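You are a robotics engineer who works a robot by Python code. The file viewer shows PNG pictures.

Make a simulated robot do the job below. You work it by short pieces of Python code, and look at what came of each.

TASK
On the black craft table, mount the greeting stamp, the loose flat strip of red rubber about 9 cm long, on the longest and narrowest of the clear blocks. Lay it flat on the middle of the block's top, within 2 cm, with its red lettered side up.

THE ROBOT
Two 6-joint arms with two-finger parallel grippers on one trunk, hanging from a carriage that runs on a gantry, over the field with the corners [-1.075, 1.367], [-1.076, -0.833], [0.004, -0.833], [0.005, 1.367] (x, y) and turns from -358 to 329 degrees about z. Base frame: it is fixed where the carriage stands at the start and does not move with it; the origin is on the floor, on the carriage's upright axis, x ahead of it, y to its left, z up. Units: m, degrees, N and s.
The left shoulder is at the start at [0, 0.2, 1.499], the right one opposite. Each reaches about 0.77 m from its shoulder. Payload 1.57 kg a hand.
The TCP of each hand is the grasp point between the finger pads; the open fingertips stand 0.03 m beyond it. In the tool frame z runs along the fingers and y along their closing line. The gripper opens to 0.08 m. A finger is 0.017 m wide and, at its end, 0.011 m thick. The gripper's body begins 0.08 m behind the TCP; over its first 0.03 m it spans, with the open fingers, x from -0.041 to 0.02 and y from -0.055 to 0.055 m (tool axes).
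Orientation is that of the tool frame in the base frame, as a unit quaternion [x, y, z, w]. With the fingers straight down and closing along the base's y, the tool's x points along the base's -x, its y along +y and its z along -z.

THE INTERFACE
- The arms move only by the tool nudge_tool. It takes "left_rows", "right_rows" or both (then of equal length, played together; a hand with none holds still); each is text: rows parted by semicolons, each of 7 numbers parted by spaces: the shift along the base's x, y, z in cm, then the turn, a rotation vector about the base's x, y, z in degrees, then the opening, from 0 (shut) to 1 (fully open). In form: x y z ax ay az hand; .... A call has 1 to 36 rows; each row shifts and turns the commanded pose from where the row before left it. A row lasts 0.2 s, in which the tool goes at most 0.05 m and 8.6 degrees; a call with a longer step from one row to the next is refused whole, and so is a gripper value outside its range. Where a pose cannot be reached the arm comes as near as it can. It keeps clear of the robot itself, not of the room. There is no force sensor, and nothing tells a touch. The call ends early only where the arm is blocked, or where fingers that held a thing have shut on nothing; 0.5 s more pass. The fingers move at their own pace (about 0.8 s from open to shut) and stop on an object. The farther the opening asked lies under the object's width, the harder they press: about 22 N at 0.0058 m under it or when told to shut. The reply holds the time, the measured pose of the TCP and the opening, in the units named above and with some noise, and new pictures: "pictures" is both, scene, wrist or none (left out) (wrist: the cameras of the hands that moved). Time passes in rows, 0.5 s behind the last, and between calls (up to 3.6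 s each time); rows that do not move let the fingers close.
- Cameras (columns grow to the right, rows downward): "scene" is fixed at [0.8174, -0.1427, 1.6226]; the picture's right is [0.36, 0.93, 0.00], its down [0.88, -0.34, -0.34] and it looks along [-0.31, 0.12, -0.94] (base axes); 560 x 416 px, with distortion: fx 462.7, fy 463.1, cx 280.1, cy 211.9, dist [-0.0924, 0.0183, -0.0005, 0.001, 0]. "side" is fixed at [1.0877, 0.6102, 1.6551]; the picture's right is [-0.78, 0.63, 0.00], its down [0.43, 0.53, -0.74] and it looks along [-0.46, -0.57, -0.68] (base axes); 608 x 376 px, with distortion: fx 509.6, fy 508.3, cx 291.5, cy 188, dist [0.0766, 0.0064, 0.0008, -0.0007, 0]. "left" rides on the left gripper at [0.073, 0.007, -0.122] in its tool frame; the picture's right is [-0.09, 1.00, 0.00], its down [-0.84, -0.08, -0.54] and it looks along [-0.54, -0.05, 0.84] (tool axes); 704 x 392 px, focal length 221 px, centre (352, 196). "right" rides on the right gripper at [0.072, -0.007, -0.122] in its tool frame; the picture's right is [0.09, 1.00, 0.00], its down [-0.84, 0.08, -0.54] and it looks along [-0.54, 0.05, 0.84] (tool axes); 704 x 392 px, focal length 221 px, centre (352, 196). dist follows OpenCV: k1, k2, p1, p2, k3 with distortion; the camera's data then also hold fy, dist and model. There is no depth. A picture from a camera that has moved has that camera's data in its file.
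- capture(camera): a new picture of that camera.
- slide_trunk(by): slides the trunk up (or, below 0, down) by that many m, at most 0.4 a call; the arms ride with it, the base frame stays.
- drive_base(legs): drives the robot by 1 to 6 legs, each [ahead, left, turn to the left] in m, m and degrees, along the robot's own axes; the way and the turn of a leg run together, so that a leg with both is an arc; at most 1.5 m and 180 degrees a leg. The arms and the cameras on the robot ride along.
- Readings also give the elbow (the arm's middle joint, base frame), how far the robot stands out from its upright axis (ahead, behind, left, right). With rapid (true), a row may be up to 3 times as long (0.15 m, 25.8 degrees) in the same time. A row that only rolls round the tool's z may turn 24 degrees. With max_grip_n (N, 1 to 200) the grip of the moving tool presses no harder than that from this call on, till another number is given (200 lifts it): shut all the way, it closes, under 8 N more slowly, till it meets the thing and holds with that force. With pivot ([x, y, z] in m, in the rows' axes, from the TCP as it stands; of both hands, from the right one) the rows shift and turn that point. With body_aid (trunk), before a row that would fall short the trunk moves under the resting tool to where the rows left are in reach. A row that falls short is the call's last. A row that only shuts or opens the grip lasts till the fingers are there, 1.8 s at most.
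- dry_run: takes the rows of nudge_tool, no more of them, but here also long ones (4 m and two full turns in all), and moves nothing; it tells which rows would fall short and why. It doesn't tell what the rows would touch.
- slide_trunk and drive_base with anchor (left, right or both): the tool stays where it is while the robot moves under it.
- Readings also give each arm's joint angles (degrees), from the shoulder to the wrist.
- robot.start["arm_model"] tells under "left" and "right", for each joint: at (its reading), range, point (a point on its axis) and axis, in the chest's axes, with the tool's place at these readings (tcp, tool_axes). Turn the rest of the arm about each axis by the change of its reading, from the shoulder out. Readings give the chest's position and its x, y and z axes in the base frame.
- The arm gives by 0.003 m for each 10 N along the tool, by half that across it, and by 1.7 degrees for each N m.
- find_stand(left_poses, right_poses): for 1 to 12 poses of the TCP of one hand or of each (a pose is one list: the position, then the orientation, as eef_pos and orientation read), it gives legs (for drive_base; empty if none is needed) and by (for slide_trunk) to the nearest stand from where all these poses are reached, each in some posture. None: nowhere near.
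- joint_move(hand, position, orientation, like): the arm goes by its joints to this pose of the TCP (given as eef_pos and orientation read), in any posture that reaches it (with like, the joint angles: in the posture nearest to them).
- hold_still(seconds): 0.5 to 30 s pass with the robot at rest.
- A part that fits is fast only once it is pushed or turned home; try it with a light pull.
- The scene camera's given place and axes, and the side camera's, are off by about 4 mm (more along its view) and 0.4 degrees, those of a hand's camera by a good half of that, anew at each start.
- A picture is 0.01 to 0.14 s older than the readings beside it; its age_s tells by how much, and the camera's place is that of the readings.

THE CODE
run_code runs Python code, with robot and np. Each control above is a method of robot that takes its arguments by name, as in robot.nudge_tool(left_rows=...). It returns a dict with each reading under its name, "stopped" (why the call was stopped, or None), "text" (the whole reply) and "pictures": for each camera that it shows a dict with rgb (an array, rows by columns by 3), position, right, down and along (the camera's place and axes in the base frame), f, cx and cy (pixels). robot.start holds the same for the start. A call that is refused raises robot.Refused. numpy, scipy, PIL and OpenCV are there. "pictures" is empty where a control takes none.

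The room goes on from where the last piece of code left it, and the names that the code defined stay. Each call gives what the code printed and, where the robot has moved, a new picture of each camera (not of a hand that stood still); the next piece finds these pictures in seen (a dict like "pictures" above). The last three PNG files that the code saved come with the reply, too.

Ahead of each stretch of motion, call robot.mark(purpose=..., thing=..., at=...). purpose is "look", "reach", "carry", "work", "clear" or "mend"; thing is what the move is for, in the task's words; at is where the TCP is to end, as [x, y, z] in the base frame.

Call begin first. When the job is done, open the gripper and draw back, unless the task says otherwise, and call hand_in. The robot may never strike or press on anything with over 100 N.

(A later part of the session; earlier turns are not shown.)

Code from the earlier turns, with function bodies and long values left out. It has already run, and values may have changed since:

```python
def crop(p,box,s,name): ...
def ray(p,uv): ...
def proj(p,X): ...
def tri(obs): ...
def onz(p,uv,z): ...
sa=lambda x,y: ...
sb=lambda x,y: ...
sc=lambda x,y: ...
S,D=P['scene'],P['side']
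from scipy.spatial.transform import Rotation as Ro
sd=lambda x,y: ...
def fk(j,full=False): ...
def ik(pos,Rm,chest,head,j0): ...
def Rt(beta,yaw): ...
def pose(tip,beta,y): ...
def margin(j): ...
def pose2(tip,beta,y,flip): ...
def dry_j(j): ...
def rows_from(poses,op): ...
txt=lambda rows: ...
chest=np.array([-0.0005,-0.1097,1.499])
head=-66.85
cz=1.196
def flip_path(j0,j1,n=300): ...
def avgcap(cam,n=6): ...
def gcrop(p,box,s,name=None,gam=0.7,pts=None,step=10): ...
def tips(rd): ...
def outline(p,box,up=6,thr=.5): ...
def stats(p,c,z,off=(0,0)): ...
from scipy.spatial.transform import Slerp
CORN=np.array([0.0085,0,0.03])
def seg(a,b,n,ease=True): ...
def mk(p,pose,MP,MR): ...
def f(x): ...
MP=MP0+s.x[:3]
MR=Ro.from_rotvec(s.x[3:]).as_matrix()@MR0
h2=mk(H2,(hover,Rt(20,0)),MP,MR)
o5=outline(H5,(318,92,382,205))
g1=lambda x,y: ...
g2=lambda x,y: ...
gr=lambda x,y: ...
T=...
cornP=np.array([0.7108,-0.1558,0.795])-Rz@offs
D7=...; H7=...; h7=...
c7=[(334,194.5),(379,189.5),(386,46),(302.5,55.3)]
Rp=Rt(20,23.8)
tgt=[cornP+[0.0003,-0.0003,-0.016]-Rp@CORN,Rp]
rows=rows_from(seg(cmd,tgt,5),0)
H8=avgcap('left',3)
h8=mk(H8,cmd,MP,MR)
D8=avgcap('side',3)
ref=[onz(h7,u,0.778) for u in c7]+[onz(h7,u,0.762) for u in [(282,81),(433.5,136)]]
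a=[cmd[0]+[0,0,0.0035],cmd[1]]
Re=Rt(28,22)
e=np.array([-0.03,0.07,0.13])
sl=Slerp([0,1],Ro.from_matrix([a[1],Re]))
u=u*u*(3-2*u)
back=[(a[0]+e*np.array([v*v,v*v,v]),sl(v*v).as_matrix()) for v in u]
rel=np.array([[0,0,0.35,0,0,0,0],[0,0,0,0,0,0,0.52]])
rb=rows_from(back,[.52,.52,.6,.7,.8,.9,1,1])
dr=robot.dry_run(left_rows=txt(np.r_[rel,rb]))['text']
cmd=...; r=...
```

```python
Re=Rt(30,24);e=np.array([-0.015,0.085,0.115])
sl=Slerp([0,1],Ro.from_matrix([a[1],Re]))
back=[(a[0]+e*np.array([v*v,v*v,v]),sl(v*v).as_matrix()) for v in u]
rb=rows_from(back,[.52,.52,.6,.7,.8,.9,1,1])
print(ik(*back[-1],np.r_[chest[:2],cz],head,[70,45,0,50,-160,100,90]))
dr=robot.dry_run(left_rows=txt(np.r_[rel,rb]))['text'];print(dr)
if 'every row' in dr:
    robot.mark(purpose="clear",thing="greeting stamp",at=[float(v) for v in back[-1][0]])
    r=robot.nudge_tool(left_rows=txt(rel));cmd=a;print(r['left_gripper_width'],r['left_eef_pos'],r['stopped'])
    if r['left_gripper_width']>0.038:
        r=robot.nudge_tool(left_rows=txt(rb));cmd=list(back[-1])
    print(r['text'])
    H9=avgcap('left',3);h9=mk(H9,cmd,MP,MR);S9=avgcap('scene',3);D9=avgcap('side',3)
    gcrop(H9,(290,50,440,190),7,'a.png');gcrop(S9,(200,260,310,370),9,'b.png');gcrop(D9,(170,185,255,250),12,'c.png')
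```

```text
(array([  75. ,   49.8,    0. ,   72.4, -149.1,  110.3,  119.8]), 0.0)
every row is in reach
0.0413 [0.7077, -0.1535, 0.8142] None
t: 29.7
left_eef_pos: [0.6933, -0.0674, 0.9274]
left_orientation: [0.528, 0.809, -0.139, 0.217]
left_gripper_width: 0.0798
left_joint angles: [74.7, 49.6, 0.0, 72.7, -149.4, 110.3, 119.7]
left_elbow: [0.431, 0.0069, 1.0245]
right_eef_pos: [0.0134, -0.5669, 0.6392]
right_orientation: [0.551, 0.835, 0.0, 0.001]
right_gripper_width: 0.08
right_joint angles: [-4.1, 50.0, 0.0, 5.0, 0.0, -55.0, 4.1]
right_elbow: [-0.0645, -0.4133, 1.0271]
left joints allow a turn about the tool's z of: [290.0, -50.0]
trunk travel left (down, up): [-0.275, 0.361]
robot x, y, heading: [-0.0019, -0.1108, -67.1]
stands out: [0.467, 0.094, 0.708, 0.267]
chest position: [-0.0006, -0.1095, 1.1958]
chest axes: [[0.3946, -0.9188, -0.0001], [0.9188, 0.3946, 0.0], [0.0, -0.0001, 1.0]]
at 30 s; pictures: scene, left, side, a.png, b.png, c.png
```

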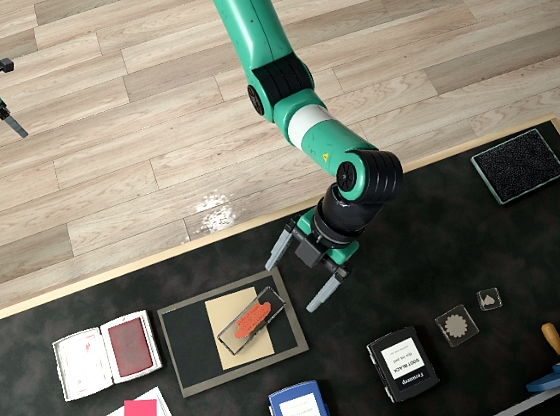

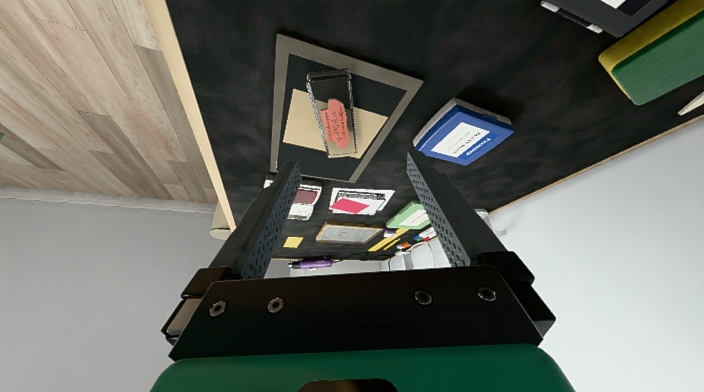

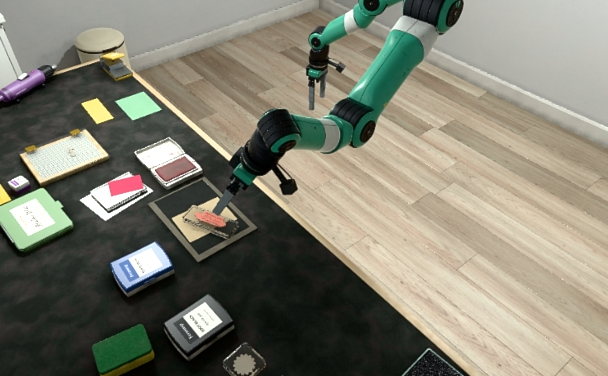

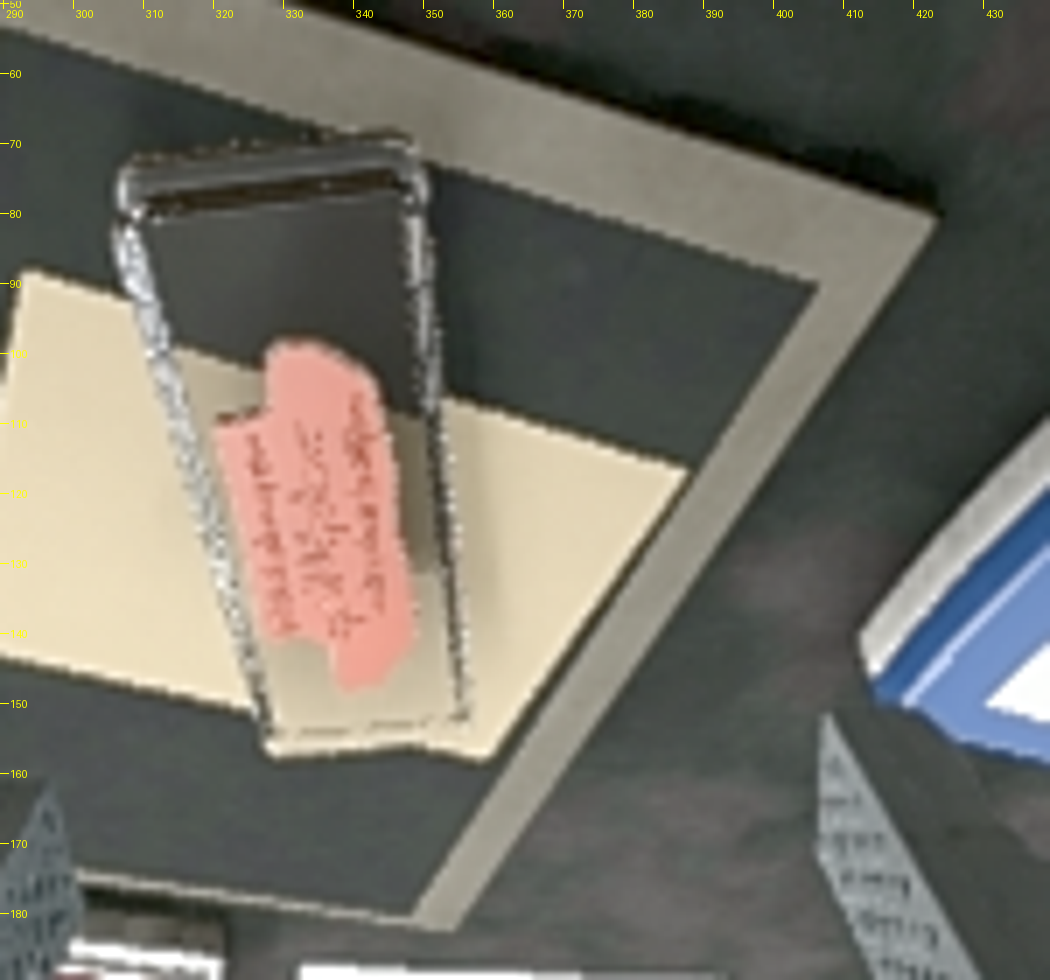

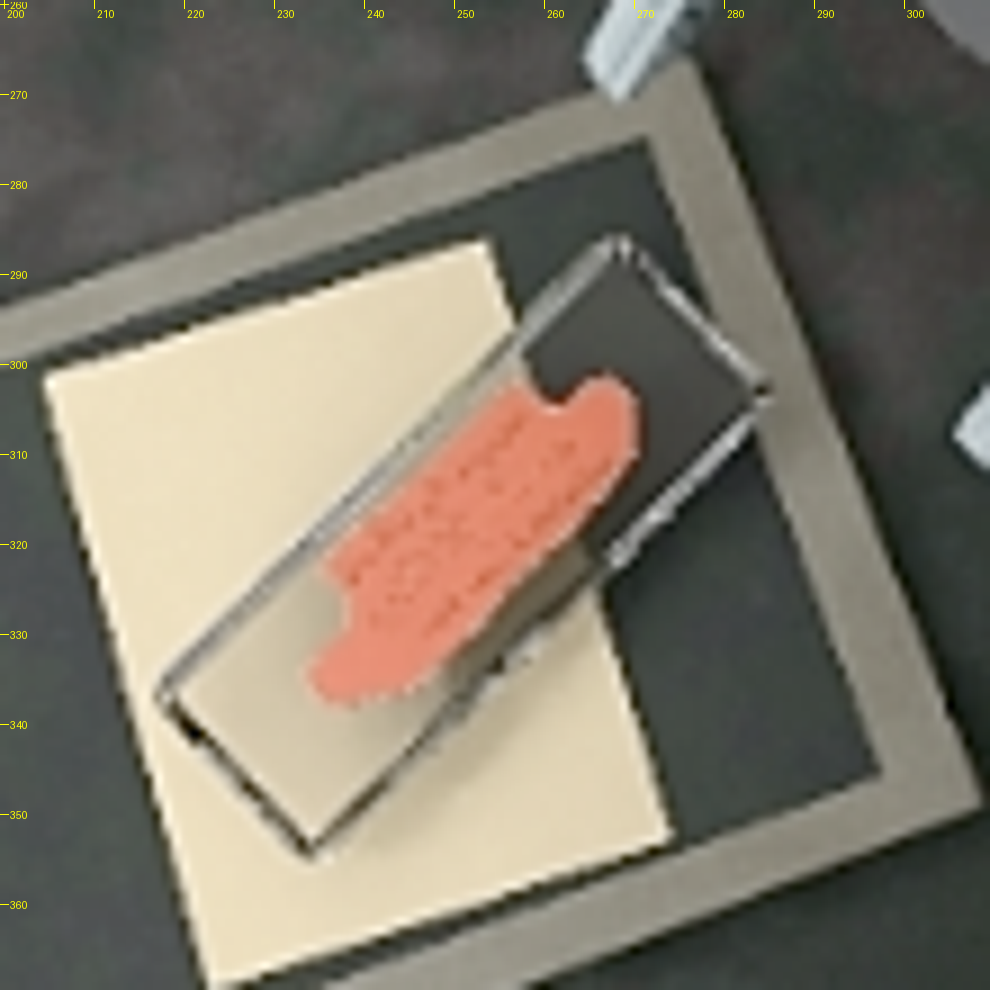

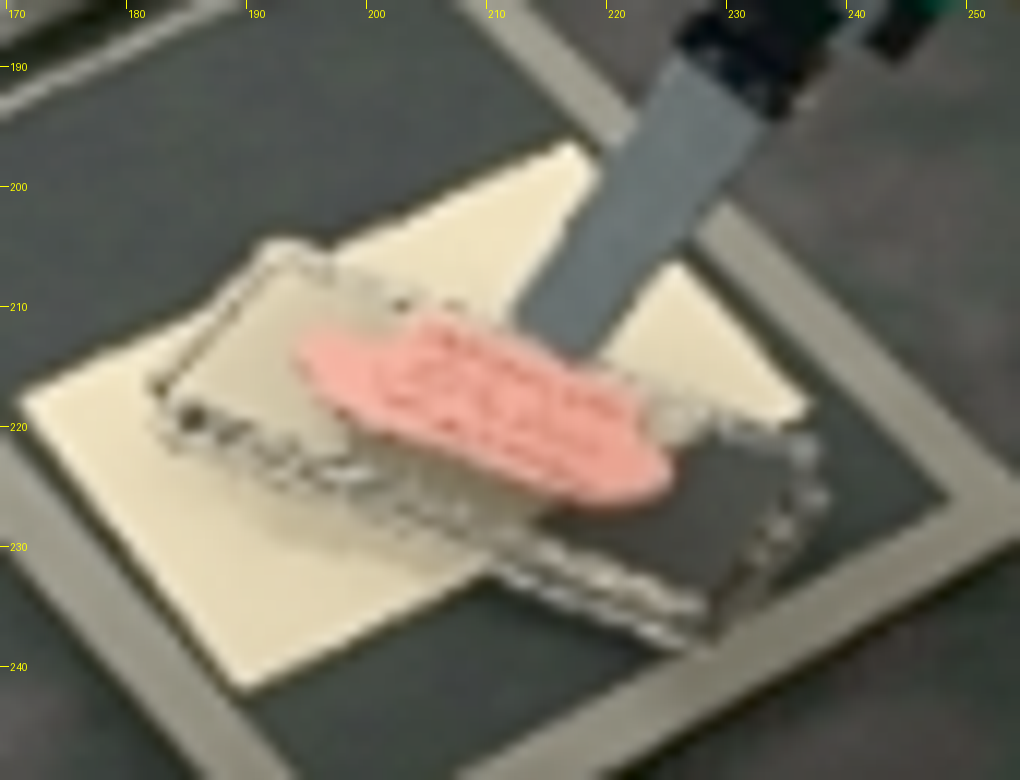

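```python
b=np.array([onz(S9,u,0.782) for u in [(216.3,336.5),(234,355),(286,303.5),(268.3,284.7)]]).mean(0)
a_=S9['rgb'][290:345,225:280].astype(int);ys,xs=np.nonzero(a_[...,0]-a_[...,1]>55)
c=onz(S9,(xs.mean()+225,ys.mean()+290),0.785)
b0=np.array([onz(S,u,0.782) for u in [sb(228,612),sb(362,757),sb(768,350),sb(632,207)]]).mean(0)
print('stamp off centre mm',np.linalg.norm((c-b)[:2])*1000,'block moved mm',np.linalg.norm(b-b0)*1000)
```

```text
stamp off centre mm 0.6771625191038179 block moved mm 1.0180445914595728
at 30 s; pictures: none, as the robot has not moved
```

Request:
hand_in()

```text
Handed in.
```

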